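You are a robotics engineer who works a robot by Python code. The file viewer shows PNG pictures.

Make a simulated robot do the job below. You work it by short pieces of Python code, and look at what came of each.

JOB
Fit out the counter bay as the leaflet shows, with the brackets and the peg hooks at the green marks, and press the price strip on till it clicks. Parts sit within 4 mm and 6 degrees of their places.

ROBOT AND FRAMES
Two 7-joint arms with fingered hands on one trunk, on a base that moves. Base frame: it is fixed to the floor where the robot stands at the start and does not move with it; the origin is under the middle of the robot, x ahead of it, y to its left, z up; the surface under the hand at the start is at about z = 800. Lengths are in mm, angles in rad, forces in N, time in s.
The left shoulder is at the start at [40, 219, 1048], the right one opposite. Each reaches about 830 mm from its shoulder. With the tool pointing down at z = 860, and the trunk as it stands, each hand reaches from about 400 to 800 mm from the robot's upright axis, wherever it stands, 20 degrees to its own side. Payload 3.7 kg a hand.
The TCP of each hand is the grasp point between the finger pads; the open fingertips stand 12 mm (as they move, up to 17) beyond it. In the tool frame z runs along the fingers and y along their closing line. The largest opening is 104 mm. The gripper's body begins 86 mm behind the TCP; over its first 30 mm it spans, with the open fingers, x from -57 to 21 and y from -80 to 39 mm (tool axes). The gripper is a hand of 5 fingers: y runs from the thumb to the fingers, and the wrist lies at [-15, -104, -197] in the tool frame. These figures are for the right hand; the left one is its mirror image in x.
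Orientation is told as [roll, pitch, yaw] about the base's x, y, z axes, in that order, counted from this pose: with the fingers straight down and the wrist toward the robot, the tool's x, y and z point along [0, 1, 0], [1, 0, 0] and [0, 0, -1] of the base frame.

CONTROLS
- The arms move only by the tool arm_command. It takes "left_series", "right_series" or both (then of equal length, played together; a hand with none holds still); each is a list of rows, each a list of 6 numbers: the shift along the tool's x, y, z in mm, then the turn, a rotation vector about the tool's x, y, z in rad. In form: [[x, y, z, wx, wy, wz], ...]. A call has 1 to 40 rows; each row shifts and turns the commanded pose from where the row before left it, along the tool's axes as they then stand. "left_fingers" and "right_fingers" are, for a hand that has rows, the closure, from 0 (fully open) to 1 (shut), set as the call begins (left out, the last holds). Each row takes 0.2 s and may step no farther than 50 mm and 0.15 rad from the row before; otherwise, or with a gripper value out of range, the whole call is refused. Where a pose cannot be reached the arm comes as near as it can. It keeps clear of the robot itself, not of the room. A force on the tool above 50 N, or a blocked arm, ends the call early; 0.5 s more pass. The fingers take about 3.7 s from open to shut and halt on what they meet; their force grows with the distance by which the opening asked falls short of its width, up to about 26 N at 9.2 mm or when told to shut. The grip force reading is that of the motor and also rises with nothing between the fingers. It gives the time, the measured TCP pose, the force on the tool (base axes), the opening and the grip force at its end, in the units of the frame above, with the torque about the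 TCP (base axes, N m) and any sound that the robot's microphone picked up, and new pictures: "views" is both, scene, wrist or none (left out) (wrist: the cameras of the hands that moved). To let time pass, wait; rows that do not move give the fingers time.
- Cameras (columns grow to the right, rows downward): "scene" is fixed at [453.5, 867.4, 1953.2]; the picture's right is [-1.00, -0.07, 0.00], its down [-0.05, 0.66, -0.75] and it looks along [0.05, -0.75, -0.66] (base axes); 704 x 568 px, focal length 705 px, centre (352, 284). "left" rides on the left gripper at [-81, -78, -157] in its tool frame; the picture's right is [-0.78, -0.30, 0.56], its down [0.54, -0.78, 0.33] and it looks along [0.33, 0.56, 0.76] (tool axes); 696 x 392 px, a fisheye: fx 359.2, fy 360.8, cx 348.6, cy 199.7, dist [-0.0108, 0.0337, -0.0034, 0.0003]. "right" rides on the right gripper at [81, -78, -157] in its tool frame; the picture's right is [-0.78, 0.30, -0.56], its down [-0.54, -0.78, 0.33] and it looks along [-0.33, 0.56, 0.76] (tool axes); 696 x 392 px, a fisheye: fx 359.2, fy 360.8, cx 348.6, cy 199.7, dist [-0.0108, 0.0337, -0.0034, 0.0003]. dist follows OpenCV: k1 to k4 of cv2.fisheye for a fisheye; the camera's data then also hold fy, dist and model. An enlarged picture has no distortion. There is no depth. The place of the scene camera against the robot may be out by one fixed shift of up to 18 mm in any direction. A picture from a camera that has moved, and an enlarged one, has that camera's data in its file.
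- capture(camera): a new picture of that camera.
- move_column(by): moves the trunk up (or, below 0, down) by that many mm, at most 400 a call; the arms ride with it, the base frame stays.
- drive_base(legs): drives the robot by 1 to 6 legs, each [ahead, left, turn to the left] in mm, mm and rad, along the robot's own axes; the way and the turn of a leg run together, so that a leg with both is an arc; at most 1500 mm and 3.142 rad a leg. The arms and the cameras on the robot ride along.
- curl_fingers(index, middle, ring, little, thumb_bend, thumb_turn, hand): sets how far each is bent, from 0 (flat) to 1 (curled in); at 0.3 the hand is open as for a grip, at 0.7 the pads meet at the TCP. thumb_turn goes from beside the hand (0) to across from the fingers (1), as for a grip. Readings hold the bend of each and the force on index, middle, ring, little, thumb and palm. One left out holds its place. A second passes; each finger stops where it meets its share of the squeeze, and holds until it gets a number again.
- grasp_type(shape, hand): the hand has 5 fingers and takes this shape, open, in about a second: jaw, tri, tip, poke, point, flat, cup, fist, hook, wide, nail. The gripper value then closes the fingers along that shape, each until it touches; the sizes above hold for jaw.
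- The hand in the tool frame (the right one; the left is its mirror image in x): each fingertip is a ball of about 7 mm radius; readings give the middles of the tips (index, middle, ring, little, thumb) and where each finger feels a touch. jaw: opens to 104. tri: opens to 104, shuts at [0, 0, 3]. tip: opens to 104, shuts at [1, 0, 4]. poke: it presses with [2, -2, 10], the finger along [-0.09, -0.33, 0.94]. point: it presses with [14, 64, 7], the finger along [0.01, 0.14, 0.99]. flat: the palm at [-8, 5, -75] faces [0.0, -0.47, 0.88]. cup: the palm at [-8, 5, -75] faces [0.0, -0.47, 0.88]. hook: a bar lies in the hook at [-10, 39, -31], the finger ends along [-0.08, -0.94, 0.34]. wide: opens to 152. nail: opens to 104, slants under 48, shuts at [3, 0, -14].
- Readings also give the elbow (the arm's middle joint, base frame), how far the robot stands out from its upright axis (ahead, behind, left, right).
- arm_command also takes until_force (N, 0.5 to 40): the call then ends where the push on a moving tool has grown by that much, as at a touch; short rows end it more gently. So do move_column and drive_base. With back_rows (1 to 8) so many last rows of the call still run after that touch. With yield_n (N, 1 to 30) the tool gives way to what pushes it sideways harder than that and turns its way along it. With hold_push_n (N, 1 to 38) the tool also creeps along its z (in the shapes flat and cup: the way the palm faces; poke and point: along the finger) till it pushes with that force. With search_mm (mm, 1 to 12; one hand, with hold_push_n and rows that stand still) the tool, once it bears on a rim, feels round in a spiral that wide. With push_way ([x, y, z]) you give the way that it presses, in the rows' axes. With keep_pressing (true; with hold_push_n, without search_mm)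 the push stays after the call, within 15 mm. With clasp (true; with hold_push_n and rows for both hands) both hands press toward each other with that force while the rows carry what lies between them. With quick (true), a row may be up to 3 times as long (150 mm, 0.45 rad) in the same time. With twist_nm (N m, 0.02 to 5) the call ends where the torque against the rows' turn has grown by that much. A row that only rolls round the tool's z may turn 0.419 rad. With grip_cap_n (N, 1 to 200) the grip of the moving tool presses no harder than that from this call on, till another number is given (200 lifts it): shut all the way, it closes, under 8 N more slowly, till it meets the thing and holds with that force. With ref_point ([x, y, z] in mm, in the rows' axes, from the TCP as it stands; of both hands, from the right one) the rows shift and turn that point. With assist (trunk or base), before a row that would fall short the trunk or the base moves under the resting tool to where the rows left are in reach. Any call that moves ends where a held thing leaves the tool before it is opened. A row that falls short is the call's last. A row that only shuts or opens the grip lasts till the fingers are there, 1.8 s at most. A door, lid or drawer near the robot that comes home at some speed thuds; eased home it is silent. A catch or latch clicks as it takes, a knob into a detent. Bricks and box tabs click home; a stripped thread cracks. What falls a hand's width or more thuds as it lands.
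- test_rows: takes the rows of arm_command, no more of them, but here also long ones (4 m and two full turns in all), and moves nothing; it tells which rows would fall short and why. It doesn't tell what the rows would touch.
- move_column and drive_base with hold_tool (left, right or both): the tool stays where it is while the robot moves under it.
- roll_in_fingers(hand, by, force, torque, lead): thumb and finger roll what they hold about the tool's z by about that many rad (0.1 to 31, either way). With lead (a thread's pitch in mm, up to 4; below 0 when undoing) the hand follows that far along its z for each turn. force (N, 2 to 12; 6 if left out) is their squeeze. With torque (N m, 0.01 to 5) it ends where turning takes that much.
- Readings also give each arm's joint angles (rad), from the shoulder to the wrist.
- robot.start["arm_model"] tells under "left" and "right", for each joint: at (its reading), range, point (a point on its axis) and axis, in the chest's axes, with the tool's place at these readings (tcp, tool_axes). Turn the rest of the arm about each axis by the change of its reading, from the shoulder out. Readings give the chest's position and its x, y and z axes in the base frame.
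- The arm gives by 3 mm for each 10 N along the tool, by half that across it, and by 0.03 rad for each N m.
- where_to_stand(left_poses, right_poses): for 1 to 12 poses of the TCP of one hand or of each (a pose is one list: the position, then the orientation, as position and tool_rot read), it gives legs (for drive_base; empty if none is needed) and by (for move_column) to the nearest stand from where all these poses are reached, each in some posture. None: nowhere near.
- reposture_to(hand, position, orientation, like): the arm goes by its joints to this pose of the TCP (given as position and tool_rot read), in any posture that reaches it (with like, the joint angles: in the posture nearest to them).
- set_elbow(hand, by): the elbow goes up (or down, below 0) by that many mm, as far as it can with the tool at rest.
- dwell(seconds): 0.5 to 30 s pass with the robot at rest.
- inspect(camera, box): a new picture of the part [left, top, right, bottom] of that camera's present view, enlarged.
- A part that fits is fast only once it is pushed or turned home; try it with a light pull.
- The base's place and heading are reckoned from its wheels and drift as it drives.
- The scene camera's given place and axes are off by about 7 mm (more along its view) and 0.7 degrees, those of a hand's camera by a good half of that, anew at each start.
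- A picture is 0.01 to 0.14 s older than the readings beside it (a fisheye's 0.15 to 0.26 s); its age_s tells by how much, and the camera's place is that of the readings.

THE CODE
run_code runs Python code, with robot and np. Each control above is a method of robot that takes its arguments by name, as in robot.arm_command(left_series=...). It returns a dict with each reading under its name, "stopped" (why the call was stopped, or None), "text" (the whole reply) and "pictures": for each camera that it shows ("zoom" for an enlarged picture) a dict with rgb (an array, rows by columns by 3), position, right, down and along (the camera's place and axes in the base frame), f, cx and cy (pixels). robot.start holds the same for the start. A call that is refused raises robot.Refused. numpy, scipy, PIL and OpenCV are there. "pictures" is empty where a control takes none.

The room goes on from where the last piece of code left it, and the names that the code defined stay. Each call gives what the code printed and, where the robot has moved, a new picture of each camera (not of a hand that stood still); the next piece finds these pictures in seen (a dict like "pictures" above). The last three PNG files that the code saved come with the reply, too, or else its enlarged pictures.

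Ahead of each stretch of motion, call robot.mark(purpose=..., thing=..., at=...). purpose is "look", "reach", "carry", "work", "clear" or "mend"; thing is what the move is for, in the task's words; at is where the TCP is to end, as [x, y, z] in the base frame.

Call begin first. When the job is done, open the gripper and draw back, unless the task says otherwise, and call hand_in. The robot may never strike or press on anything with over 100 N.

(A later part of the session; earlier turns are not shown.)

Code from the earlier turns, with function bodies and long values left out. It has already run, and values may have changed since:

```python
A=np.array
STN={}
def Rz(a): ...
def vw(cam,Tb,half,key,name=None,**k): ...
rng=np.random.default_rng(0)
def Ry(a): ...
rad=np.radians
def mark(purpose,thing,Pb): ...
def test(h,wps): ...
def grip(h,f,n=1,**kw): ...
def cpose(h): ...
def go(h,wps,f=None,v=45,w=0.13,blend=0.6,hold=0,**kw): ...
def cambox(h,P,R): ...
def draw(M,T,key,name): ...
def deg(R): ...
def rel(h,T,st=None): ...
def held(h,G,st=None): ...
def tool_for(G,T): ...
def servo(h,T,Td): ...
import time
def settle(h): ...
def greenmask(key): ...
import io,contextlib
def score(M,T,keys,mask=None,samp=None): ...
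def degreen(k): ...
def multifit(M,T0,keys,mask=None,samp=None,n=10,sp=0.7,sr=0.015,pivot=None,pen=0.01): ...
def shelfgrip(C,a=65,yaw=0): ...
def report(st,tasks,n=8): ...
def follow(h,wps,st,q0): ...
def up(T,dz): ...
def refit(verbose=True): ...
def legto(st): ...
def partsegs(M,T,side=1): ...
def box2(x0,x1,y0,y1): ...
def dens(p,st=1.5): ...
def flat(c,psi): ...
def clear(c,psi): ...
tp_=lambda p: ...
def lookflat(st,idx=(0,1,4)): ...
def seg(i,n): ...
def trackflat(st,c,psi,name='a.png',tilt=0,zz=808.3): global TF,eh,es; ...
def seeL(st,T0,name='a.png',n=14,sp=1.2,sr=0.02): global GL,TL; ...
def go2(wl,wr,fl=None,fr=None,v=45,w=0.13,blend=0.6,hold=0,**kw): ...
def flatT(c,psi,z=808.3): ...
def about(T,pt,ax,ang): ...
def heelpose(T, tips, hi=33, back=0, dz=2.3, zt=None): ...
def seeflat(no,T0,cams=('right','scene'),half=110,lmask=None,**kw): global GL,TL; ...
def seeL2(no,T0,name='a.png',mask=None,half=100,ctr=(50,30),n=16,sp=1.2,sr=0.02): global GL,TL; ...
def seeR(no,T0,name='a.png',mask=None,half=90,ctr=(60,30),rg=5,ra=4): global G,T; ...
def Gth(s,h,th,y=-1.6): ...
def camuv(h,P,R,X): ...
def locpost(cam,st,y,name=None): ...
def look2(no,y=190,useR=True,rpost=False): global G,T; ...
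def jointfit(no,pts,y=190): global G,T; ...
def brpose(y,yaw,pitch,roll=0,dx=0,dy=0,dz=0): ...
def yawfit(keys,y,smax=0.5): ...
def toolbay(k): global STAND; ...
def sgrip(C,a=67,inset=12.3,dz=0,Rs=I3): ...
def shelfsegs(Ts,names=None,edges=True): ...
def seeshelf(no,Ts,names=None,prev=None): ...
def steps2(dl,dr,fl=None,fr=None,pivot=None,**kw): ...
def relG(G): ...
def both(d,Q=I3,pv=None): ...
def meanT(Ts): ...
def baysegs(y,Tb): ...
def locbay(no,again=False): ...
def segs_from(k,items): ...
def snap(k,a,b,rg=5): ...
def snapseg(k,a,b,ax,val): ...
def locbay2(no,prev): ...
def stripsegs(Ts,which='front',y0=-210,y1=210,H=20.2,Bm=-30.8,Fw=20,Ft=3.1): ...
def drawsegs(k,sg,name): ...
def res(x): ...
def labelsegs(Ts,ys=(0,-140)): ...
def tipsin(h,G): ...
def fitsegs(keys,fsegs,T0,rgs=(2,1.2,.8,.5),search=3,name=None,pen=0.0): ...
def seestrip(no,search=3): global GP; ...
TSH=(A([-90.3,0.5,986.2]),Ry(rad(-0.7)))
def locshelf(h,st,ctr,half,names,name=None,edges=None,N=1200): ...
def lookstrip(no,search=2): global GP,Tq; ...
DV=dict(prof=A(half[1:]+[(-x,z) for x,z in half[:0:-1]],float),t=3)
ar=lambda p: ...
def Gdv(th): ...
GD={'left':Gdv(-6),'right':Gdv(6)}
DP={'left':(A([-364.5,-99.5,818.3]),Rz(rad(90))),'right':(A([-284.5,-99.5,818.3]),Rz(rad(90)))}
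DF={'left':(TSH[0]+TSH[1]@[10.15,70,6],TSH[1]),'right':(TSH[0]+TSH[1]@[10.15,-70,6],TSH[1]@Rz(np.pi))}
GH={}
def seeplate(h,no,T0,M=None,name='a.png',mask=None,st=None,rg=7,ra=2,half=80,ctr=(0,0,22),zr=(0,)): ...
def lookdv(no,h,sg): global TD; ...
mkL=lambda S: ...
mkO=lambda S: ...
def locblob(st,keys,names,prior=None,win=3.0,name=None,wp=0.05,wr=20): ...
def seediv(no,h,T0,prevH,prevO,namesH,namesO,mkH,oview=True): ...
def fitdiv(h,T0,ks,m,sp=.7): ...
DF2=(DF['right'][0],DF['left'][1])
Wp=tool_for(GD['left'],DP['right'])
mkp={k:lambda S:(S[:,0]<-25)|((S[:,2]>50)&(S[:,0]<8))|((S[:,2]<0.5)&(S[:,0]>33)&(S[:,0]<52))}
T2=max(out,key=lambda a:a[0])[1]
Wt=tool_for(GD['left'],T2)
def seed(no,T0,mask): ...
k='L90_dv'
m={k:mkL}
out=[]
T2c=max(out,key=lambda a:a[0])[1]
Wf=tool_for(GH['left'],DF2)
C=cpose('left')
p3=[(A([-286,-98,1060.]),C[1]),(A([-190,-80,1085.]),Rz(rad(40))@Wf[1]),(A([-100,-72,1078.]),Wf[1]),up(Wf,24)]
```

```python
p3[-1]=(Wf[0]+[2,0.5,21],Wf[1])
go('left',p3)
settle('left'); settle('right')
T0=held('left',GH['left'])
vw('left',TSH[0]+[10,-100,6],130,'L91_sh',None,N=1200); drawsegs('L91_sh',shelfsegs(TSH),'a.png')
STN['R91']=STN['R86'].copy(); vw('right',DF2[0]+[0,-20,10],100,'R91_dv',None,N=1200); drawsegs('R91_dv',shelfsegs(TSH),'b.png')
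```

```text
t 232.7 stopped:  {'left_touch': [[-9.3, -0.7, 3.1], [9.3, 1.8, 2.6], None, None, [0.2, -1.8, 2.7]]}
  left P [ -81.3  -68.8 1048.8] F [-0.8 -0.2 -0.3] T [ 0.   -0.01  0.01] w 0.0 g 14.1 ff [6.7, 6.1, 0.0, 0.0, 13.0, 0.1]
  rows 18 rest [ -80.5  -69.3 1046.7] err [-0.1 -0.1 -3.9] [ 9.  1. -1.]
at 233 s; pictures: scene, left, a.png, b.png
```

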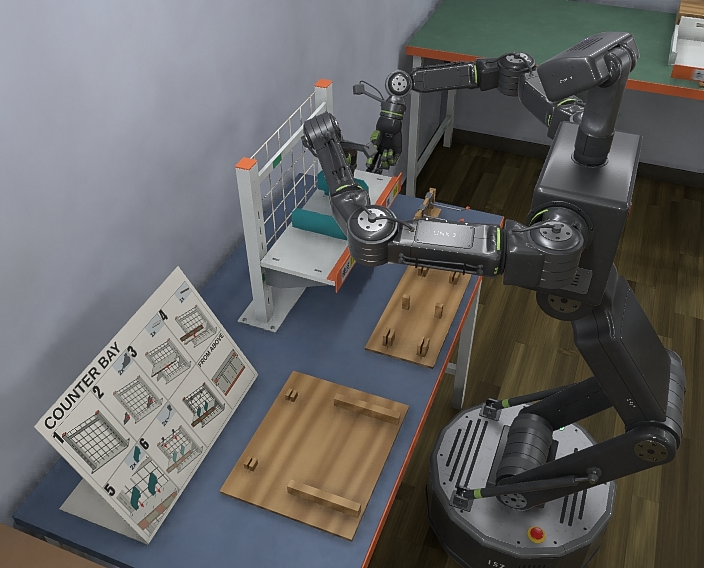

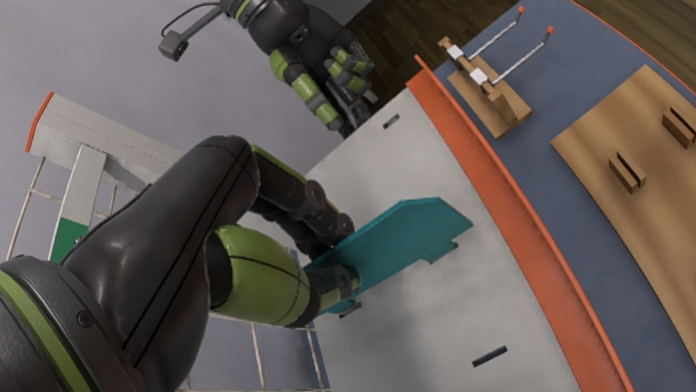

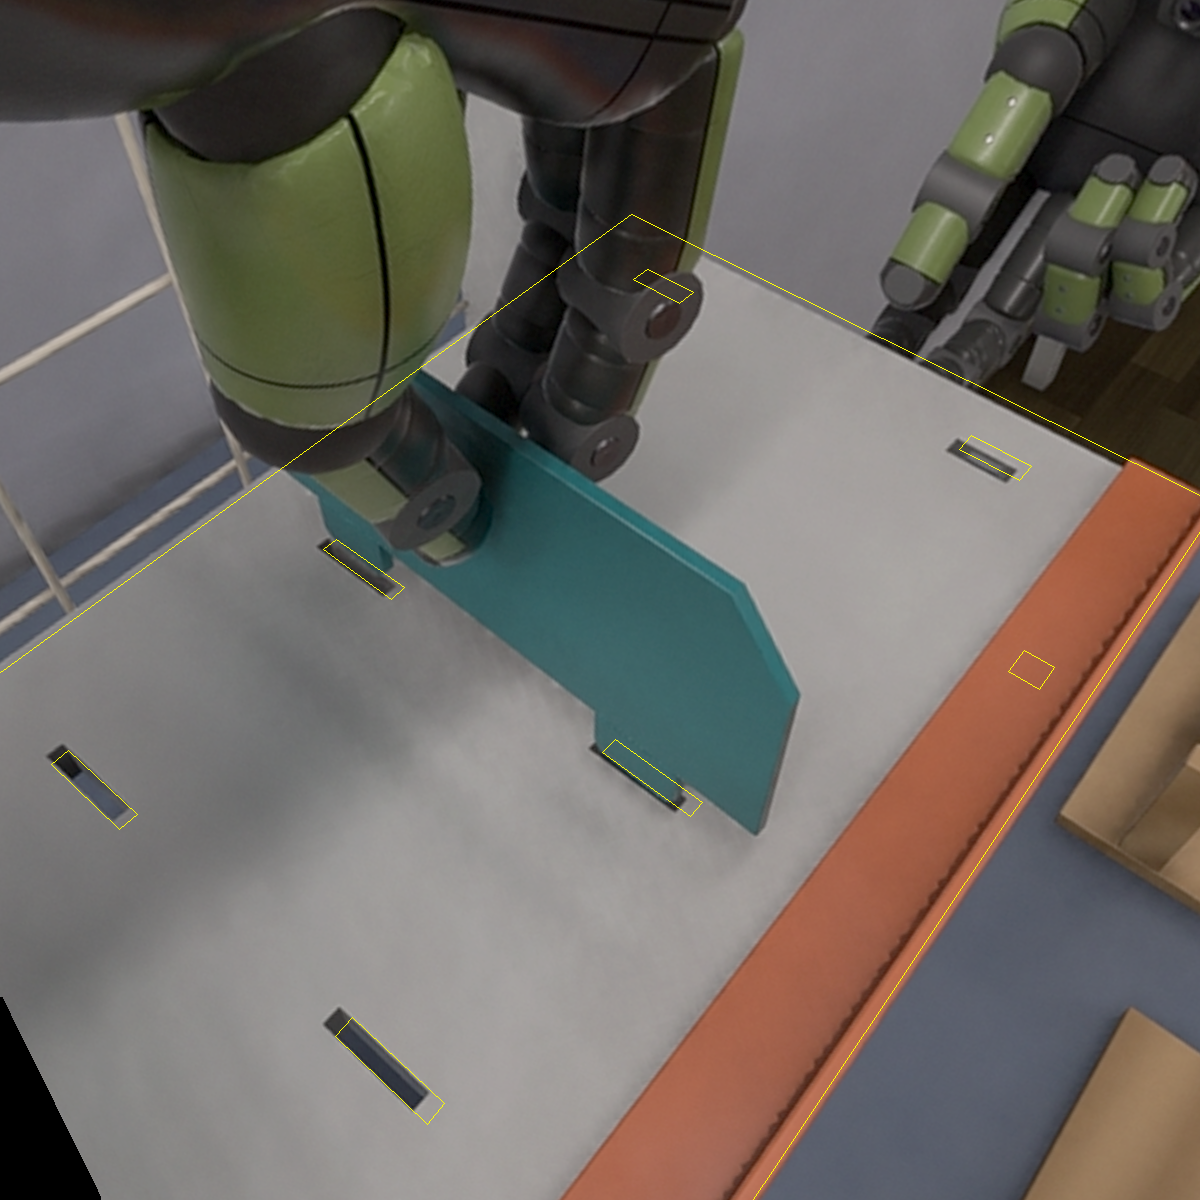

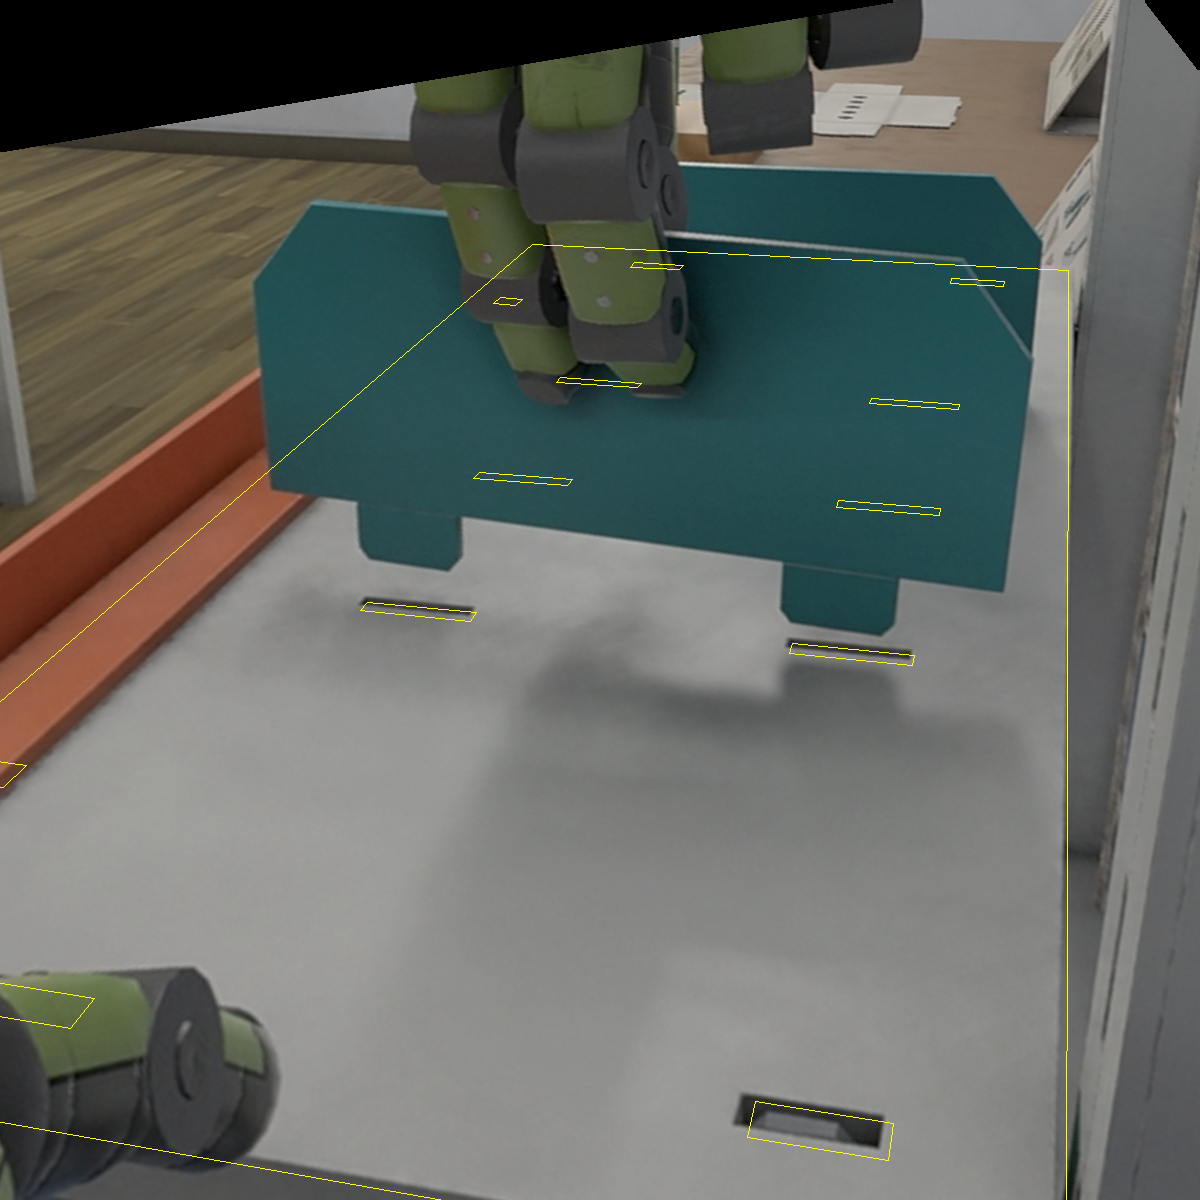

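```python
STN['L91']=np.zeros(6); locblob('L91',['L91_sh'],['d2B','d2F','hRF'],win=5)
eg=[(TSH[0]+TSH[1]@A(a,float),TSH[0]+TSH[1]@A(b,float)) for a,b in [([86.75,-55,6],[86.75,10,6]),([20,-210,6],[-60,-210,6])]]
locedge3('L91',['L91_sh'],shelfsegs(TSH,['d2B','d2F','hRF'],False)+eg,(0.7,.5,.4),name='c.png')
locblob('R91',['R91_dv'],['d3B','d3F','hRB'],win=1.6,prior=STN['R85'])
vw('left',T0[0]+[0,0,15],80,'L91_dv',None,N=1100)
DFo=DF['left']; DF['left']=DF2
T0=held('left',GH['left'],'L91'); print(T0[0]-DF2[0],deg(T0[1]@DF2[1].T))
mkO2=lambda S:((S[:,2]<25)|(S[:,0]<-45))
TD=fitdiv('left',T0,['L91_dv','R91_dv'],{'L91_dv':mkL,'R91_dv':mkO2},sp=1.2)
```

```text
locblob L91 [-2.577  1.139  2.519 -0.001  0.005  0.004] {'d2B': (np.float64(-0.04), np.float64(0.04)), 'd2F': (np.float64(0.02), np.float64(-0.05)), 'hRF': (np.float64(0.02), np.float64(0.0))}
locedge L91 [144] [-2.94  0.19  2.46] [-1.7  4.9  3.9] med 0.119
locblob R91 [ 1.427 -0.889 -1.191  0.003 -0.     0.005] {'d3B': (np.float64(-0.05), np.float64(0.01)), 'd3F': (np.float64(0.01), np.float64(-0.03)), 'hRB': (np.float64(0.04), np.float64(0.01))}
[-1.649  0.989 19.214] [0.4  0.32 0.19]
score 1.349
[-1.91  0.69 17.55] [ 1.22  1.9  -2.92]
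 tab -40 [-2.09  2.98  7.4 ]
 tab 40 [-2.21 -1.09  4.7 ]
at 233 s; pictures: c.png, a.png, b.png
```

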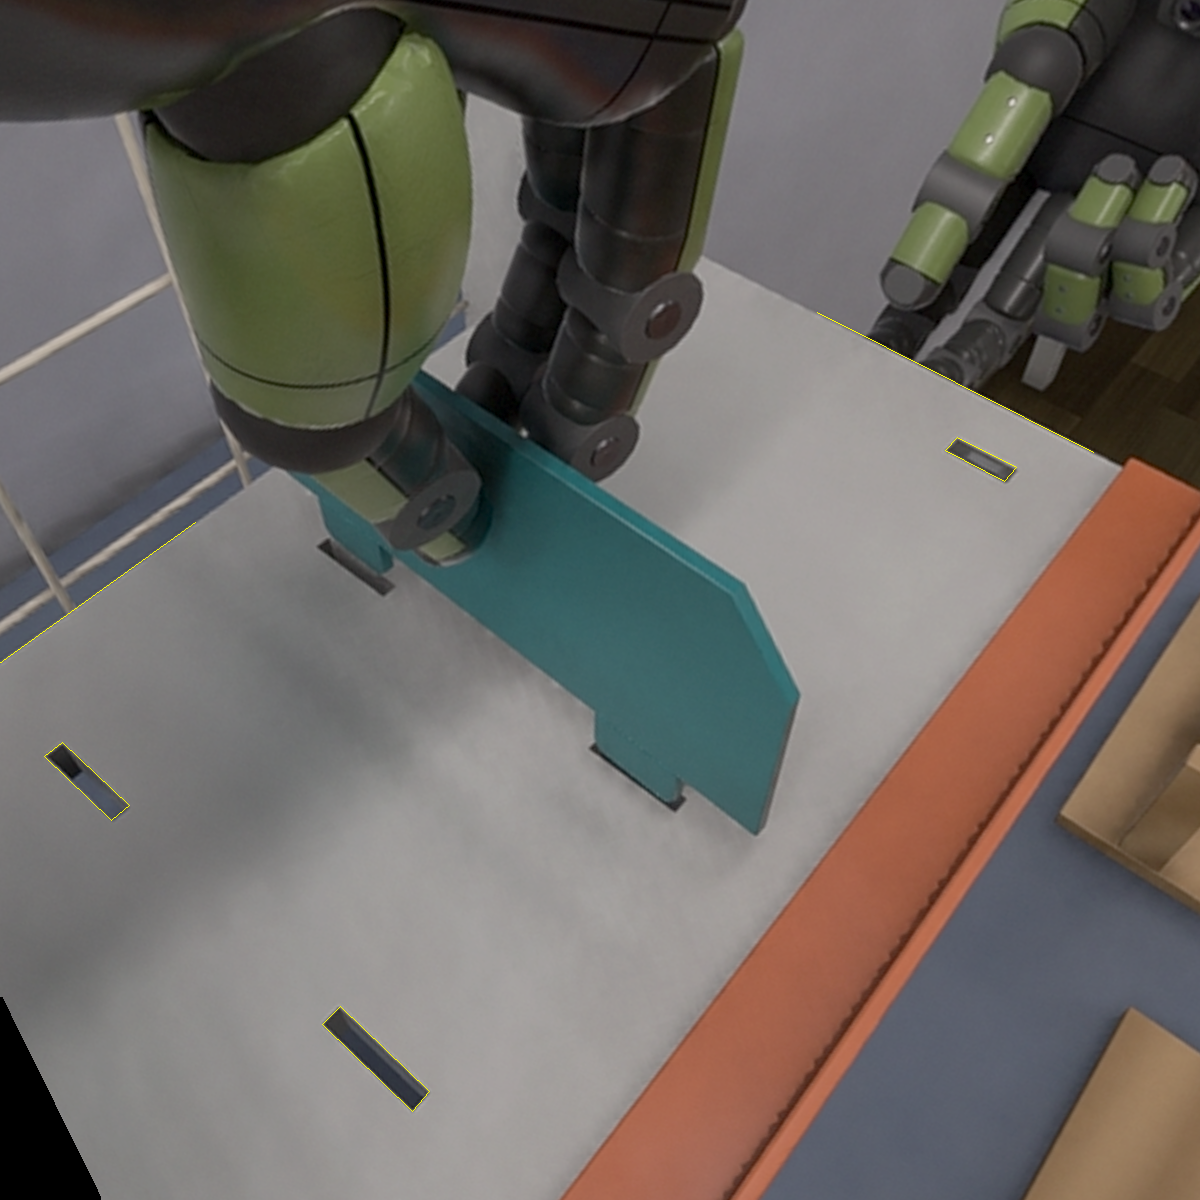

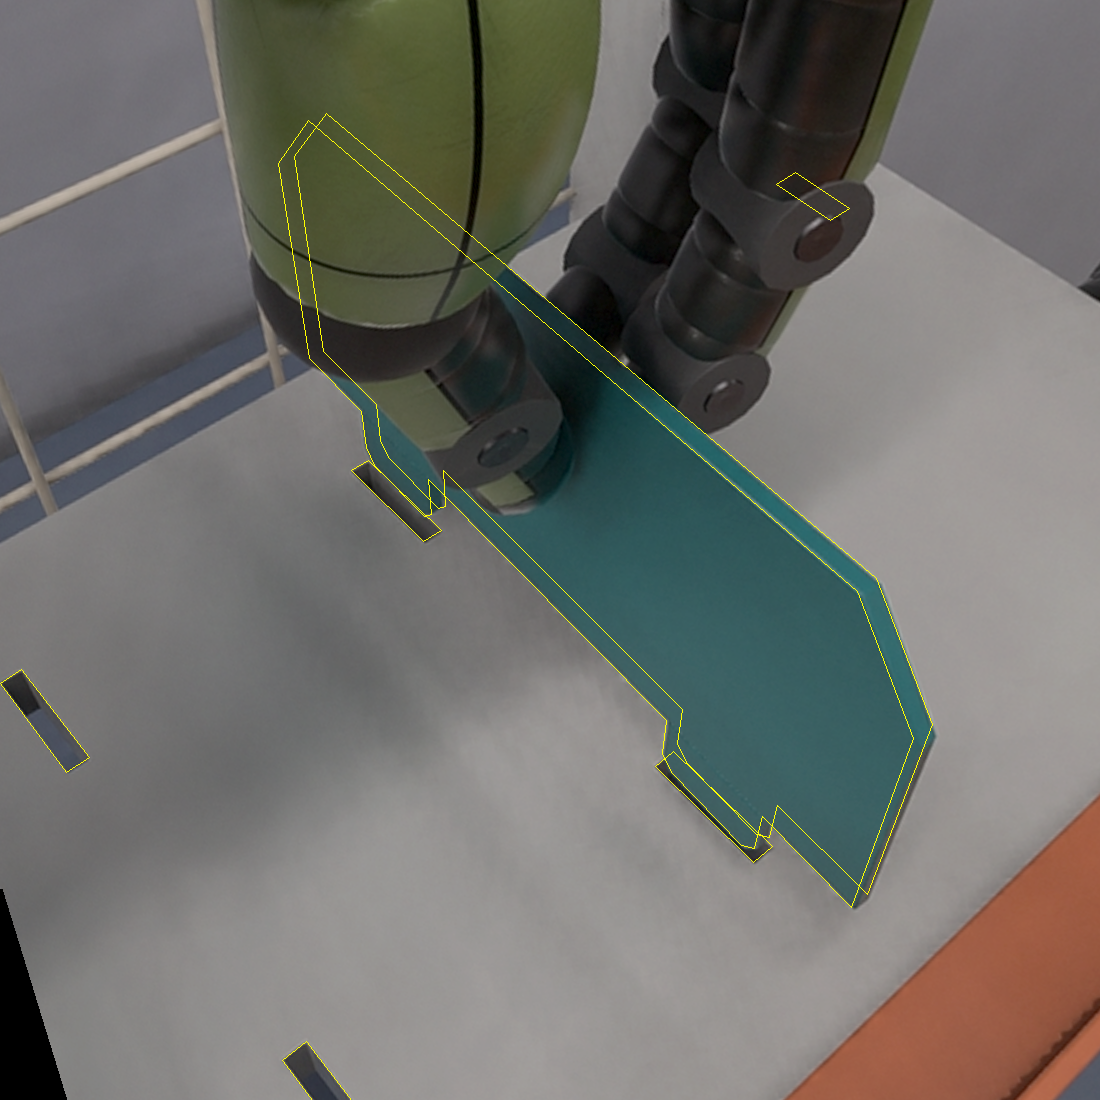

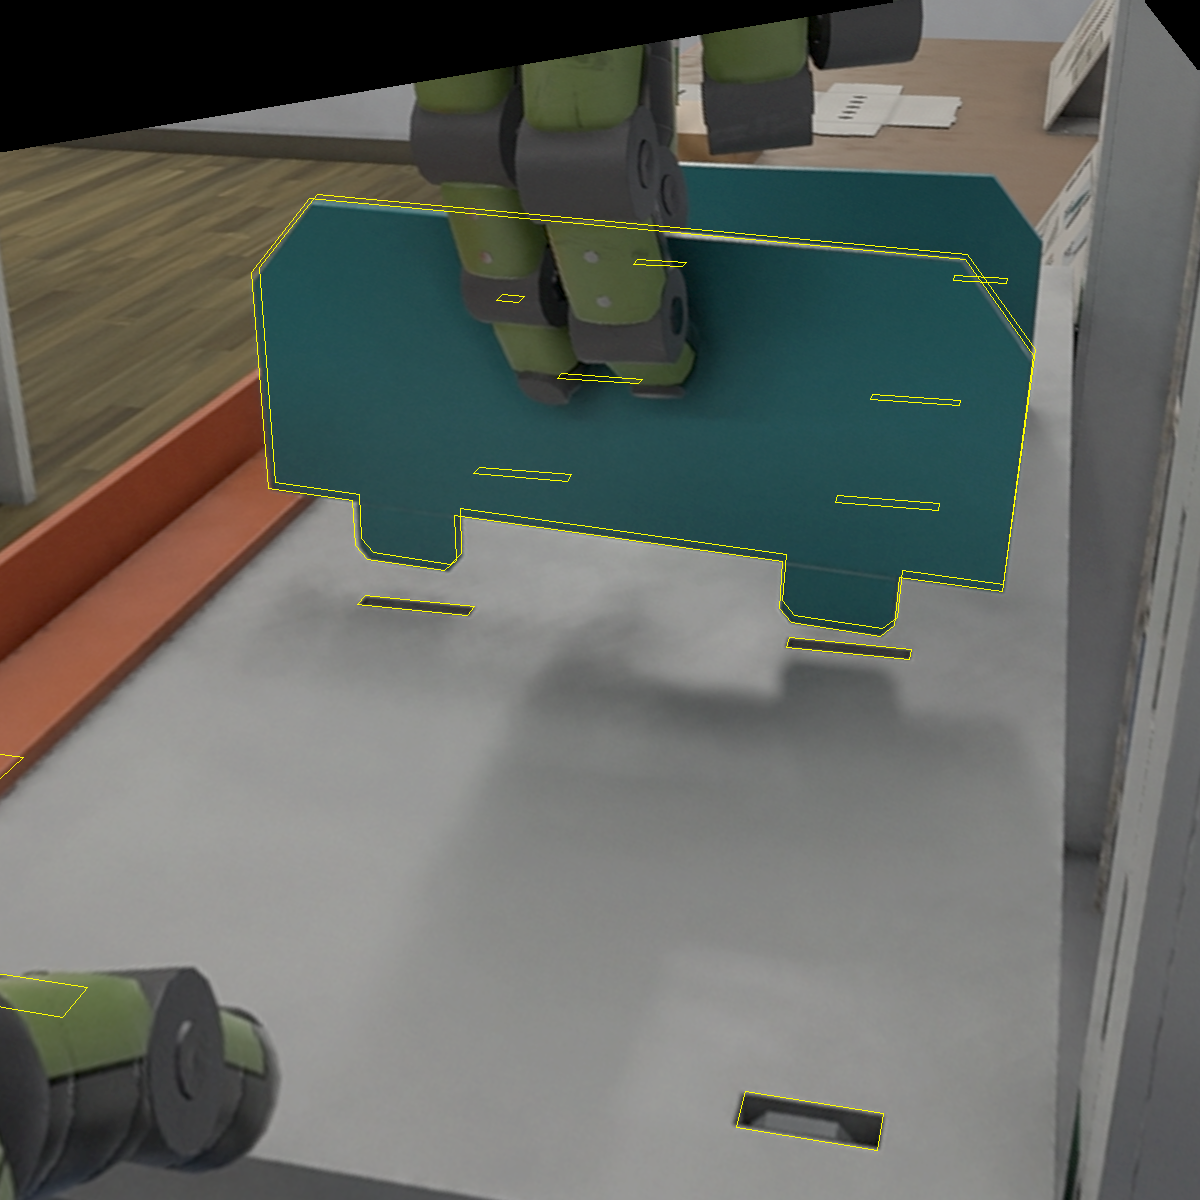

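```python
GH['left']=rel('left',TD,'L91')
Tg=(DF2[0]+DF2[1]@[-0.4,0,14.5],DF2[1]); W=servo('left',TD,Tg)
go('left',[W],v=6,w=0.03)
def see2(no,prev):
    global TD
    S,O='L%d'%no,'R%d'%no; settle('left'); STN[S]=STN['L%d'%prev].copy(); STN[O]=STN['R%d'%prev].copy()
    vw('left',TSH[0]+[10,-100,6],130,S+'_sh',None,N=1200); vw('right',DF2[0]+[0,-20,10],100,O+'_dv',None,N=1200)
    locblob(S,[S+'_sh'],['d2B','d2F','hRF'],win=5); locedge3(S,[S+'_sh'],shelfsegs(TSH,['d2B','d2F','hRF'],False)+eg,(0.7,.5,.4))
    T0=held('left',GH['left'],S); vw('left',T0[0]+[0,0,15],80,S+'_dv',None,N=1100)
    TD=fitdiv('left',T0,[S+'_dv',O+'_dv'],{S+'_dv':mkL,O+'_dv':mkO2},sp=.8)
see2(92,91)
```

```text
t 233.9 stopped:  {'left_touch': [[-8.7, 0.3, 3.8], [8.5, 1.9, 3.2], None, None, [0.3, -2.2, 2.8]]}
  left P [ -81.5  -69.3 1045.8] F [-0.2  0.   0.1] T [-0.03 -0.02 -0.02] w 0.0 g 14.1 ff [6.5, 5.8, 0.0, 0.1, 12.2, 0.0]
  rows 4 rest [ -80.9  -68.5 1045.7] err [-0.5  0.4 -1.9] [ 3.  4. -1.]
locblob L92 [-1.051 -0.17   0.235  0.006  0.003 -0.002] {'d2B': (np.float64(-0.01), np.float64(0.02)), 'd2F': (np.float64(0.0), np.float64(-0.04)), 'hRF': (np.float64(0.01), np.float64(0.02))}
locedge L92 [144] [-1.14 -0.22 -0.27] [ 3.5  3.7 -2. ] med 0.089
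score 1.349
[ 0.91  1.22 14.85] [-0.37 -1.94 -1.5 ]
 tab -40 [1.49 2.18 2.01]
 tab 40 [1.38 0.1  4.72]
at 234 s; pictures: scene, a.png, b.png
```

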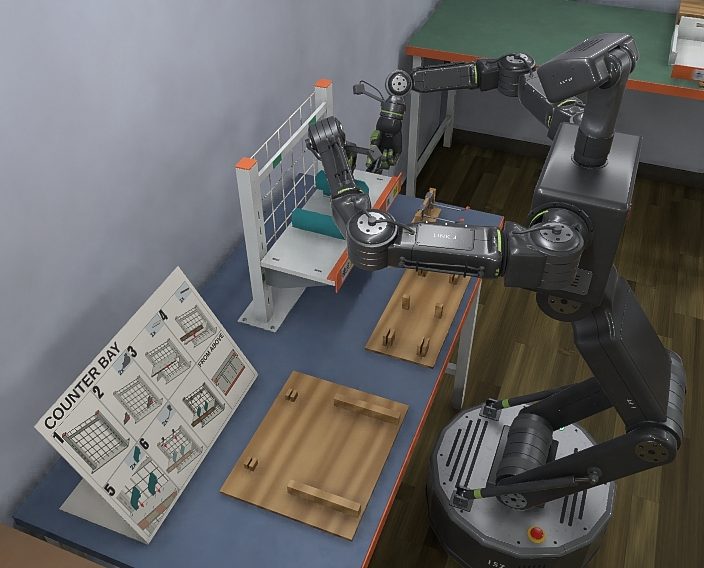

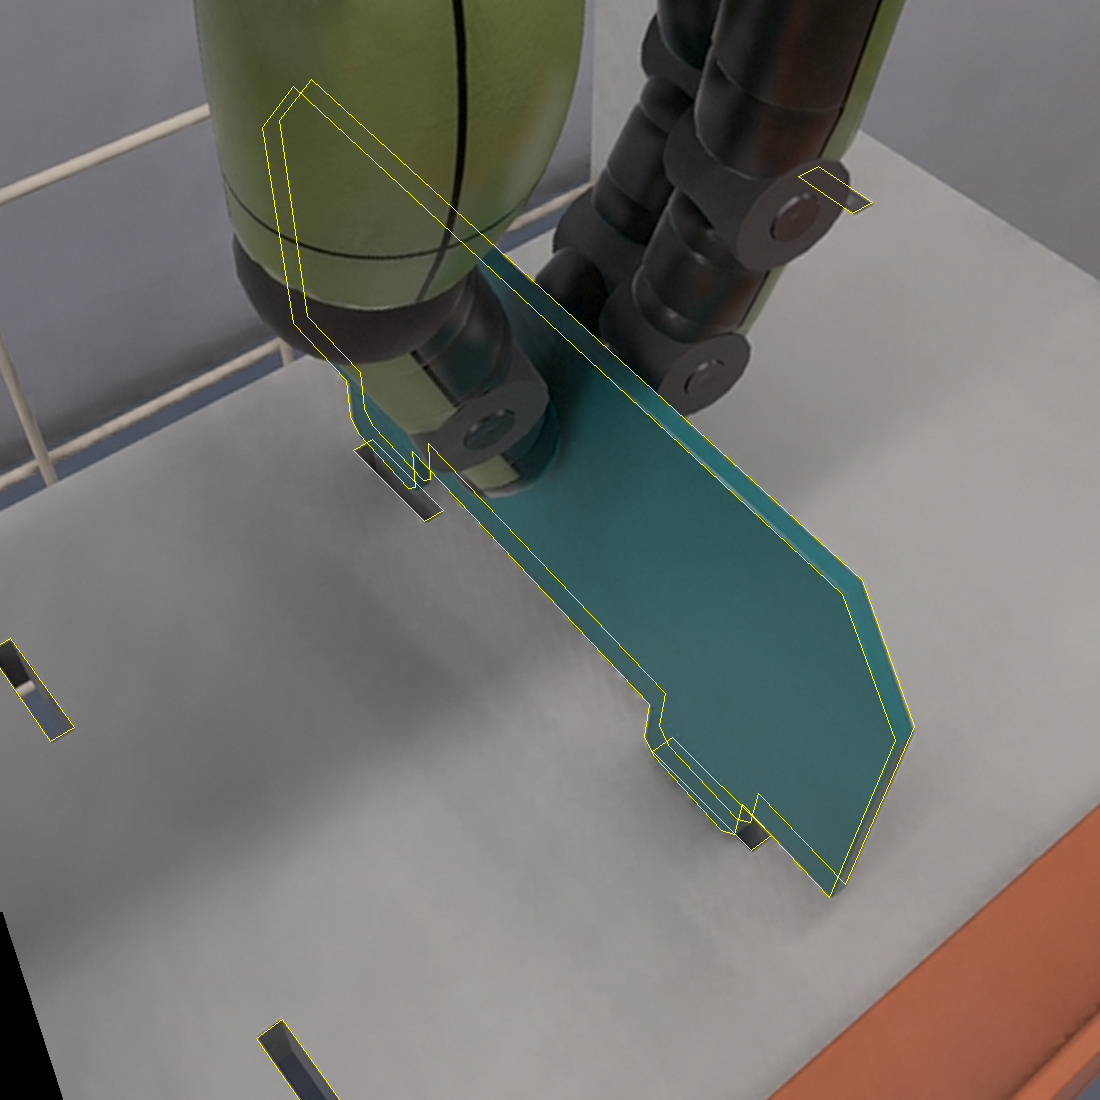

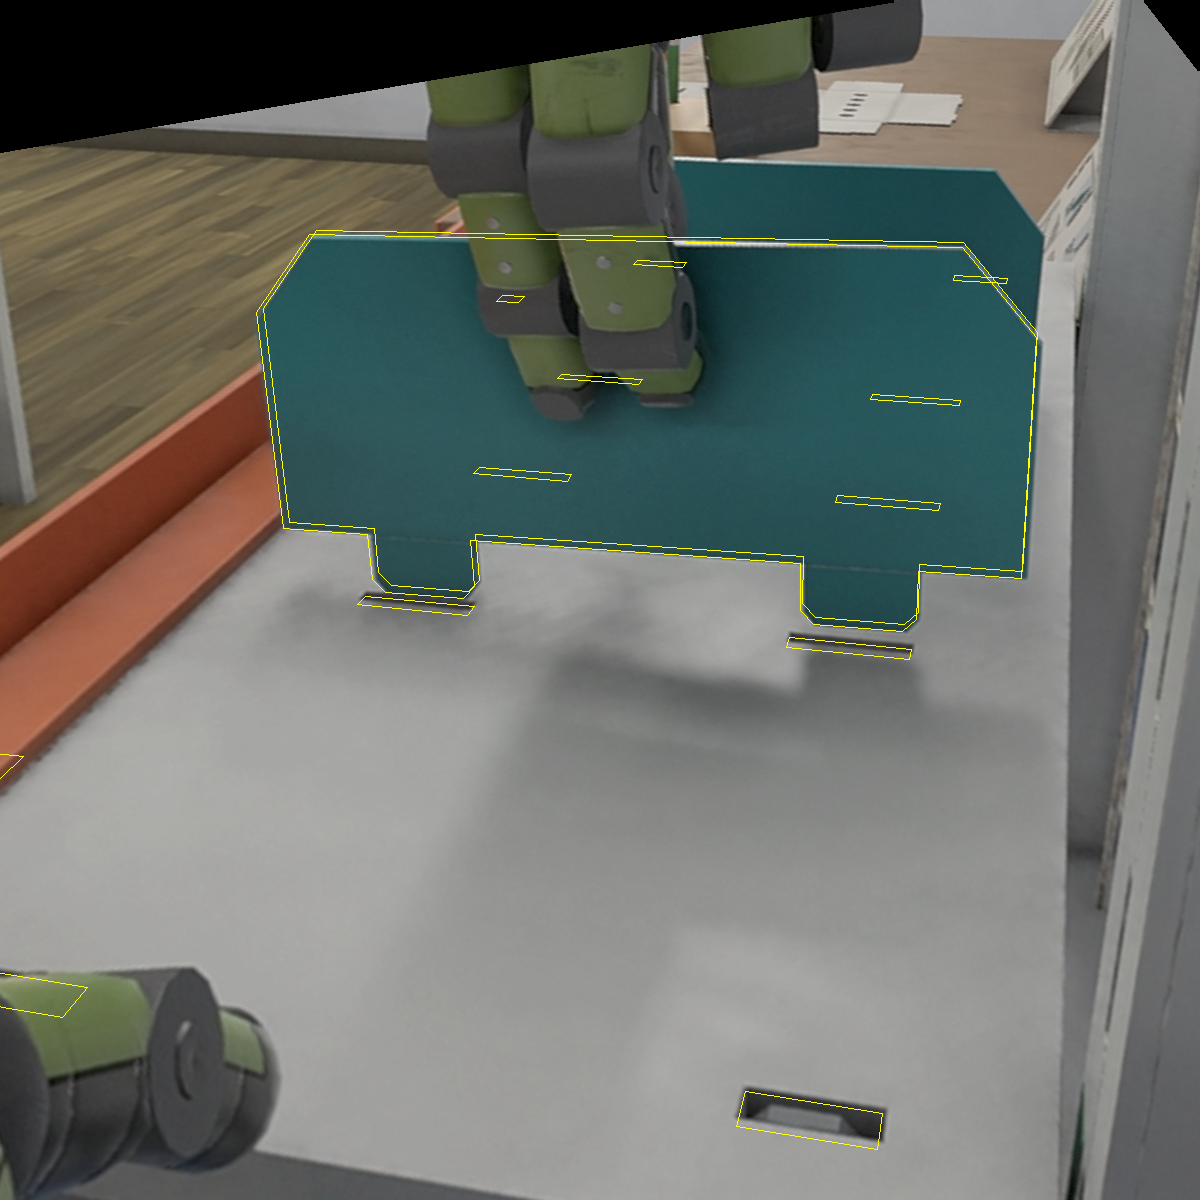

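```python
G91=GH['left']; G92=rel('left',TD,'L92'); print(G92[0]-G91[0],deg(G92[1]@G91[1].T))
GH['left']=G92
time.sleep(0.5)
def see2(no,prev,rn=('d3B','hRB')):
    global TD
    S,O='L%d'%no,'R%d'%no; settle('left'); STN[S]=STN['L%d'%prev].copy(); STN[O]=STN['R%d'%prev].copy()
    vw('left',TSH[0]+[10,-100,6],130,S+'_sh',None,N=1200); vw('right',DF2[0]+[0,-20,10],100,O+'_dv',None,N=1200)
    locblob(S,[S+'_sh'],['d2B','d2F','hRF'],win=5); locedge3(S,[S+'_sh'],shelfsegs(TSH,['d2B','d2F','hRF'],False)+eg,(0.7,.5,.4))
    for w in(0.9,0.5): locblob(O,[O+'_dv'],rn,win=w,wp=.1,wr=60)
    T0=held('left',GH['left'],S); vw('left',T0[0]+[0,0,15],80,S+'_dv',None,N=1100)
    TD=fitdiv('left',T0,[S+'_dv',O+'_dv'],{S+'_dv':mkL,O+'_dv':mkO2},sp=.8)
    G=rel('left',TD,S); print('in hand',(G[0]-GH['left'][0]).round(2),deg(G[1]@GH['left'][1].T)); GH['left']=G
see2(93,92)
```

```text
[ 0.678 -0.61  -1.275] [-0.63  1.94  1.24]
locblob L93 [-1.048 -0.146  0.191  0.006  0.002 -0.002] {'d2B': (np.float64(-0.02), np.float64(0.02)), 'd2F': (np.float64(0.01), np.float64(-0.03)), 'hRF': (np.float64(0.01), np.float64(0.01))}
locedge L93 [144] [-1.11 -0.2  -0.28] [ 3.5  3.7 -2.1] med 0.085
locblob R93 [ 0.532 -1.226 -1.831  0.002  0.     0.003] {'d3B': (np.float64(0.06), np.float64(0.01)), 'hRB': (np.float64(-0.06), np.float64(0.0))}
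locblob R93 [ 0.099 -1.293 -1.8    0.003  0.001  0.002] {'d3B': (np.float64(0.05), np.float64(-0.0)), 'hRB': (np.float64(-0.05), np.float64(0.0))}
score 1.416
[ 1.05  0.86 14.04] [-0.2  -1.85 -1.54]
 tab -40 [1.61 1.88 1.26]
 tab 40 [ 1.51 -0.26  3.84]
in hand [0.01 0.3  0.83] [ 0.17 -0.09  0.04]
at 234 s; pictures: a.png, b.png
```

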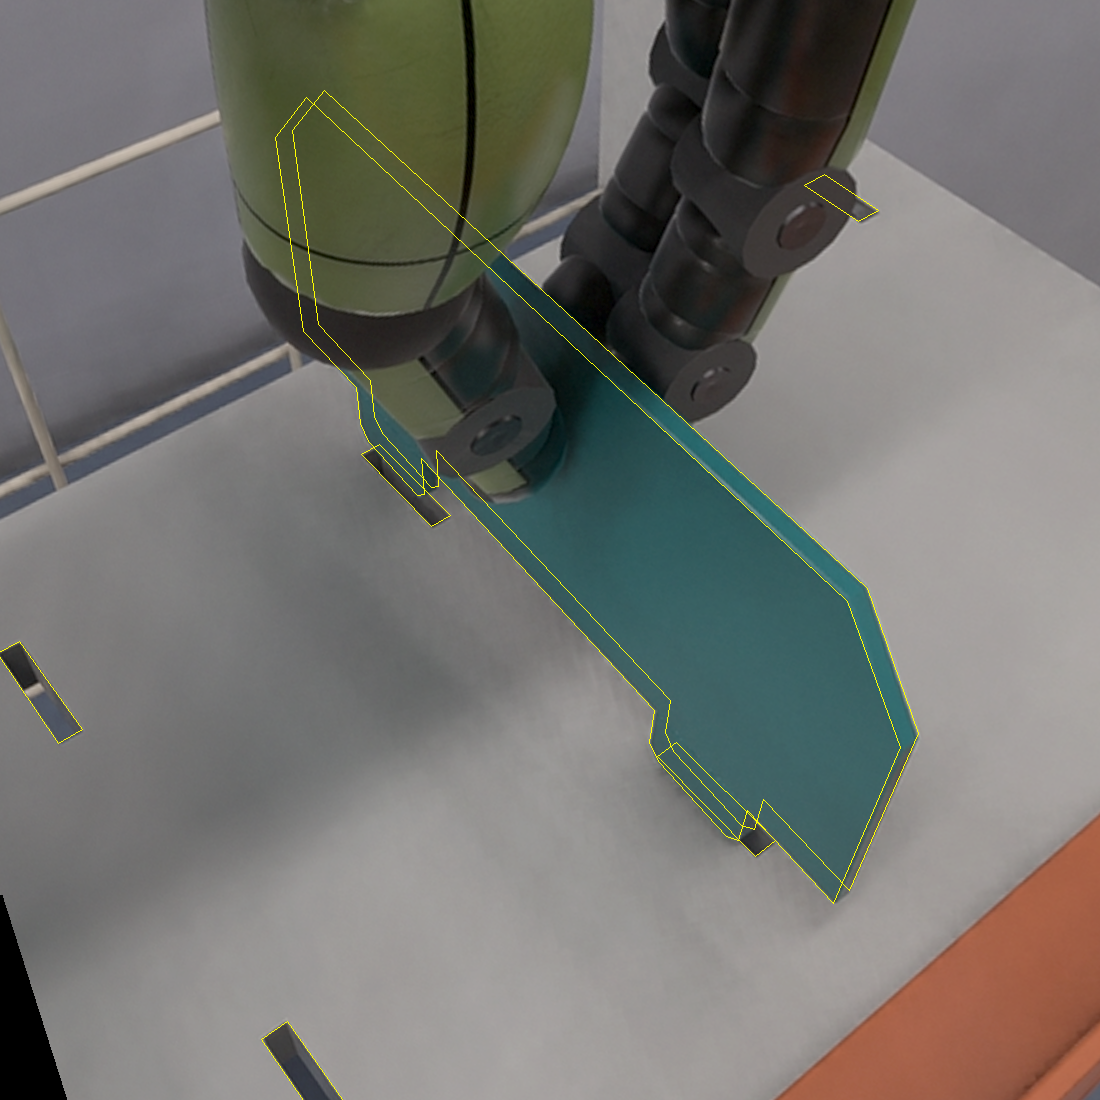

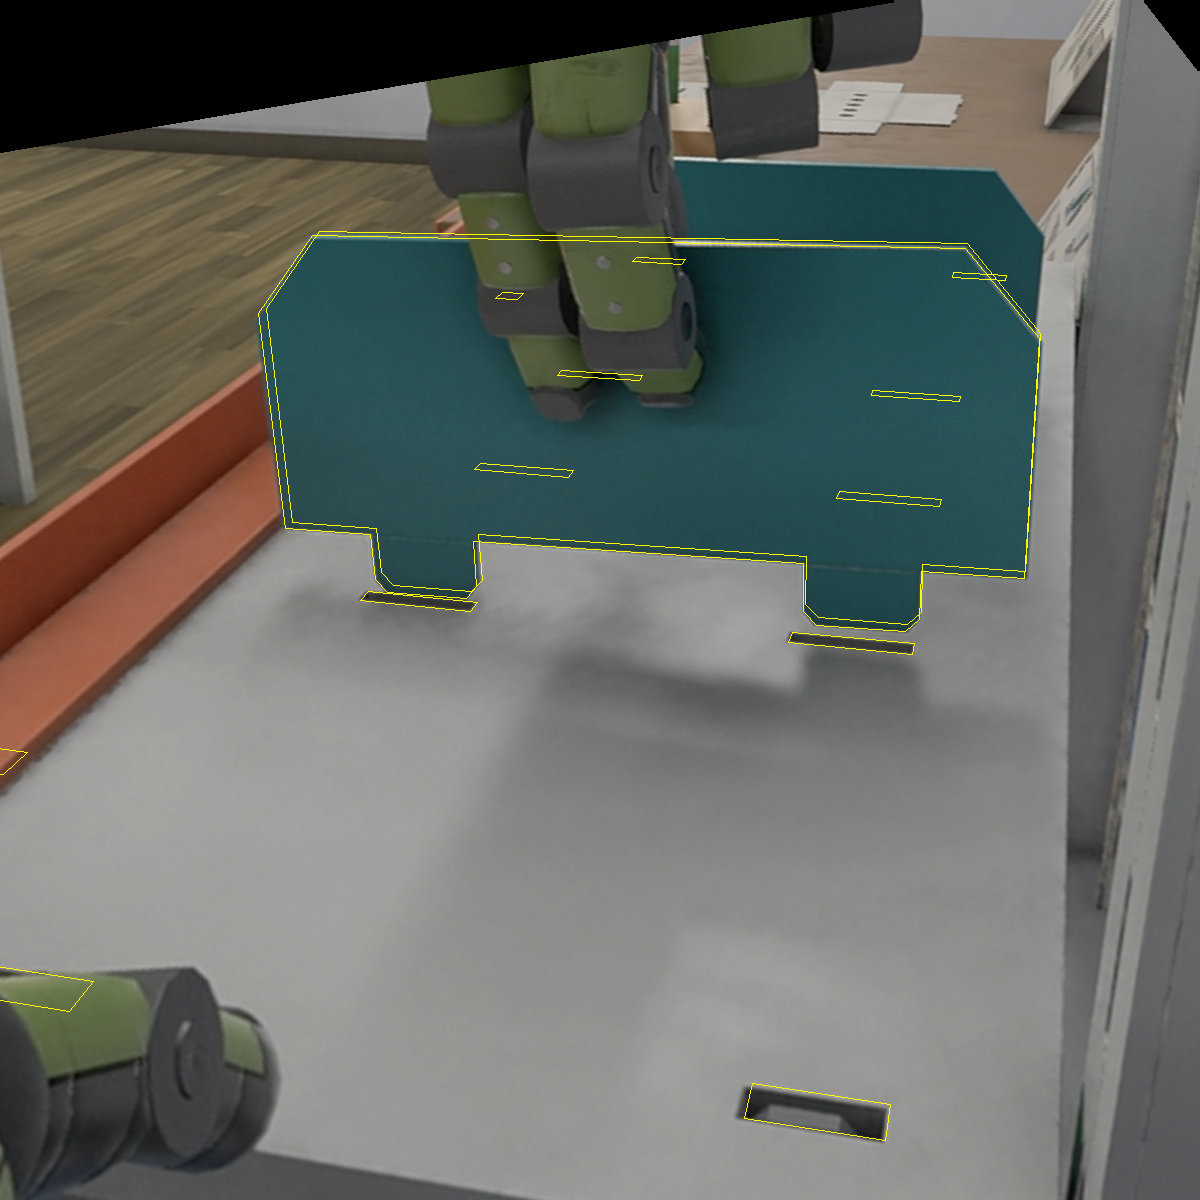

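```python
Tg=(DF2[0]+DF2[1]@[0.3,0,13.3],Ry(rad(-0.6))@DF2[1]); W=servo('left',TD,Tg)
go('left',[W],v=6,w=0.03)
see2(94,93,rn=('hRB',))
```

```text
t 234.7 stopped:  {'left_touch': [[-8.1, 1.6, 2.5], [8.8, 2.8, 2.9], None, None, [0.5, -2.4, 3.2]]}
  left P [ -81.9  -70.4 1045. ] F [ 0.6  0.4 -0.1] T [-0.01 -0.01 -0.01] w 0.0 g 14.1 ff [6.3, 5.7, 0.0, 0.1, 12.1, 0.0]
  rows 3 rest [ -80.7  -70.7 1044.3] err [-0.3 -0.7 -2.5] [8. 2. 2.]
locblob L94 [-1.061  1.49   1.493  0.004  0.    -0.004] {'d2B': (np.float64(0.01), np.float64(-0.03)), 'd2F': (np.float64(-0.01), np.float64(0.03)), 'hRF': (np.float64(-0.0), np.float64(-0.01))}
locedge L94 [145] [-2.75  1.77  0.33] [ 0.3 -5.  -5. ] med 0.09
locblob R94 [ 0.553 -0.539 -0.851  0.003  0.     0.001] {'hRB': (np.float64(0.0), np.float64(-0.01))}
locblob R94 [ 0.092 -0.366 -0.776  0.003  0.     0.002] {'hRB': (np.float64(-0.0), np.float64(-0.0))}
score 1.403
[-0.22 -0.11 13.88] [ 0.12 -0.64  0.2 ]
 tab -40 [ 0.06 -0.22  1.94]
 tab 40 [0.04 0.05 2.84]
in hand [-0.51  0.2   0.49] [ 0.08 -0.59 -0.24]
at 235 s; pictures: scene, a.png, b.png
```

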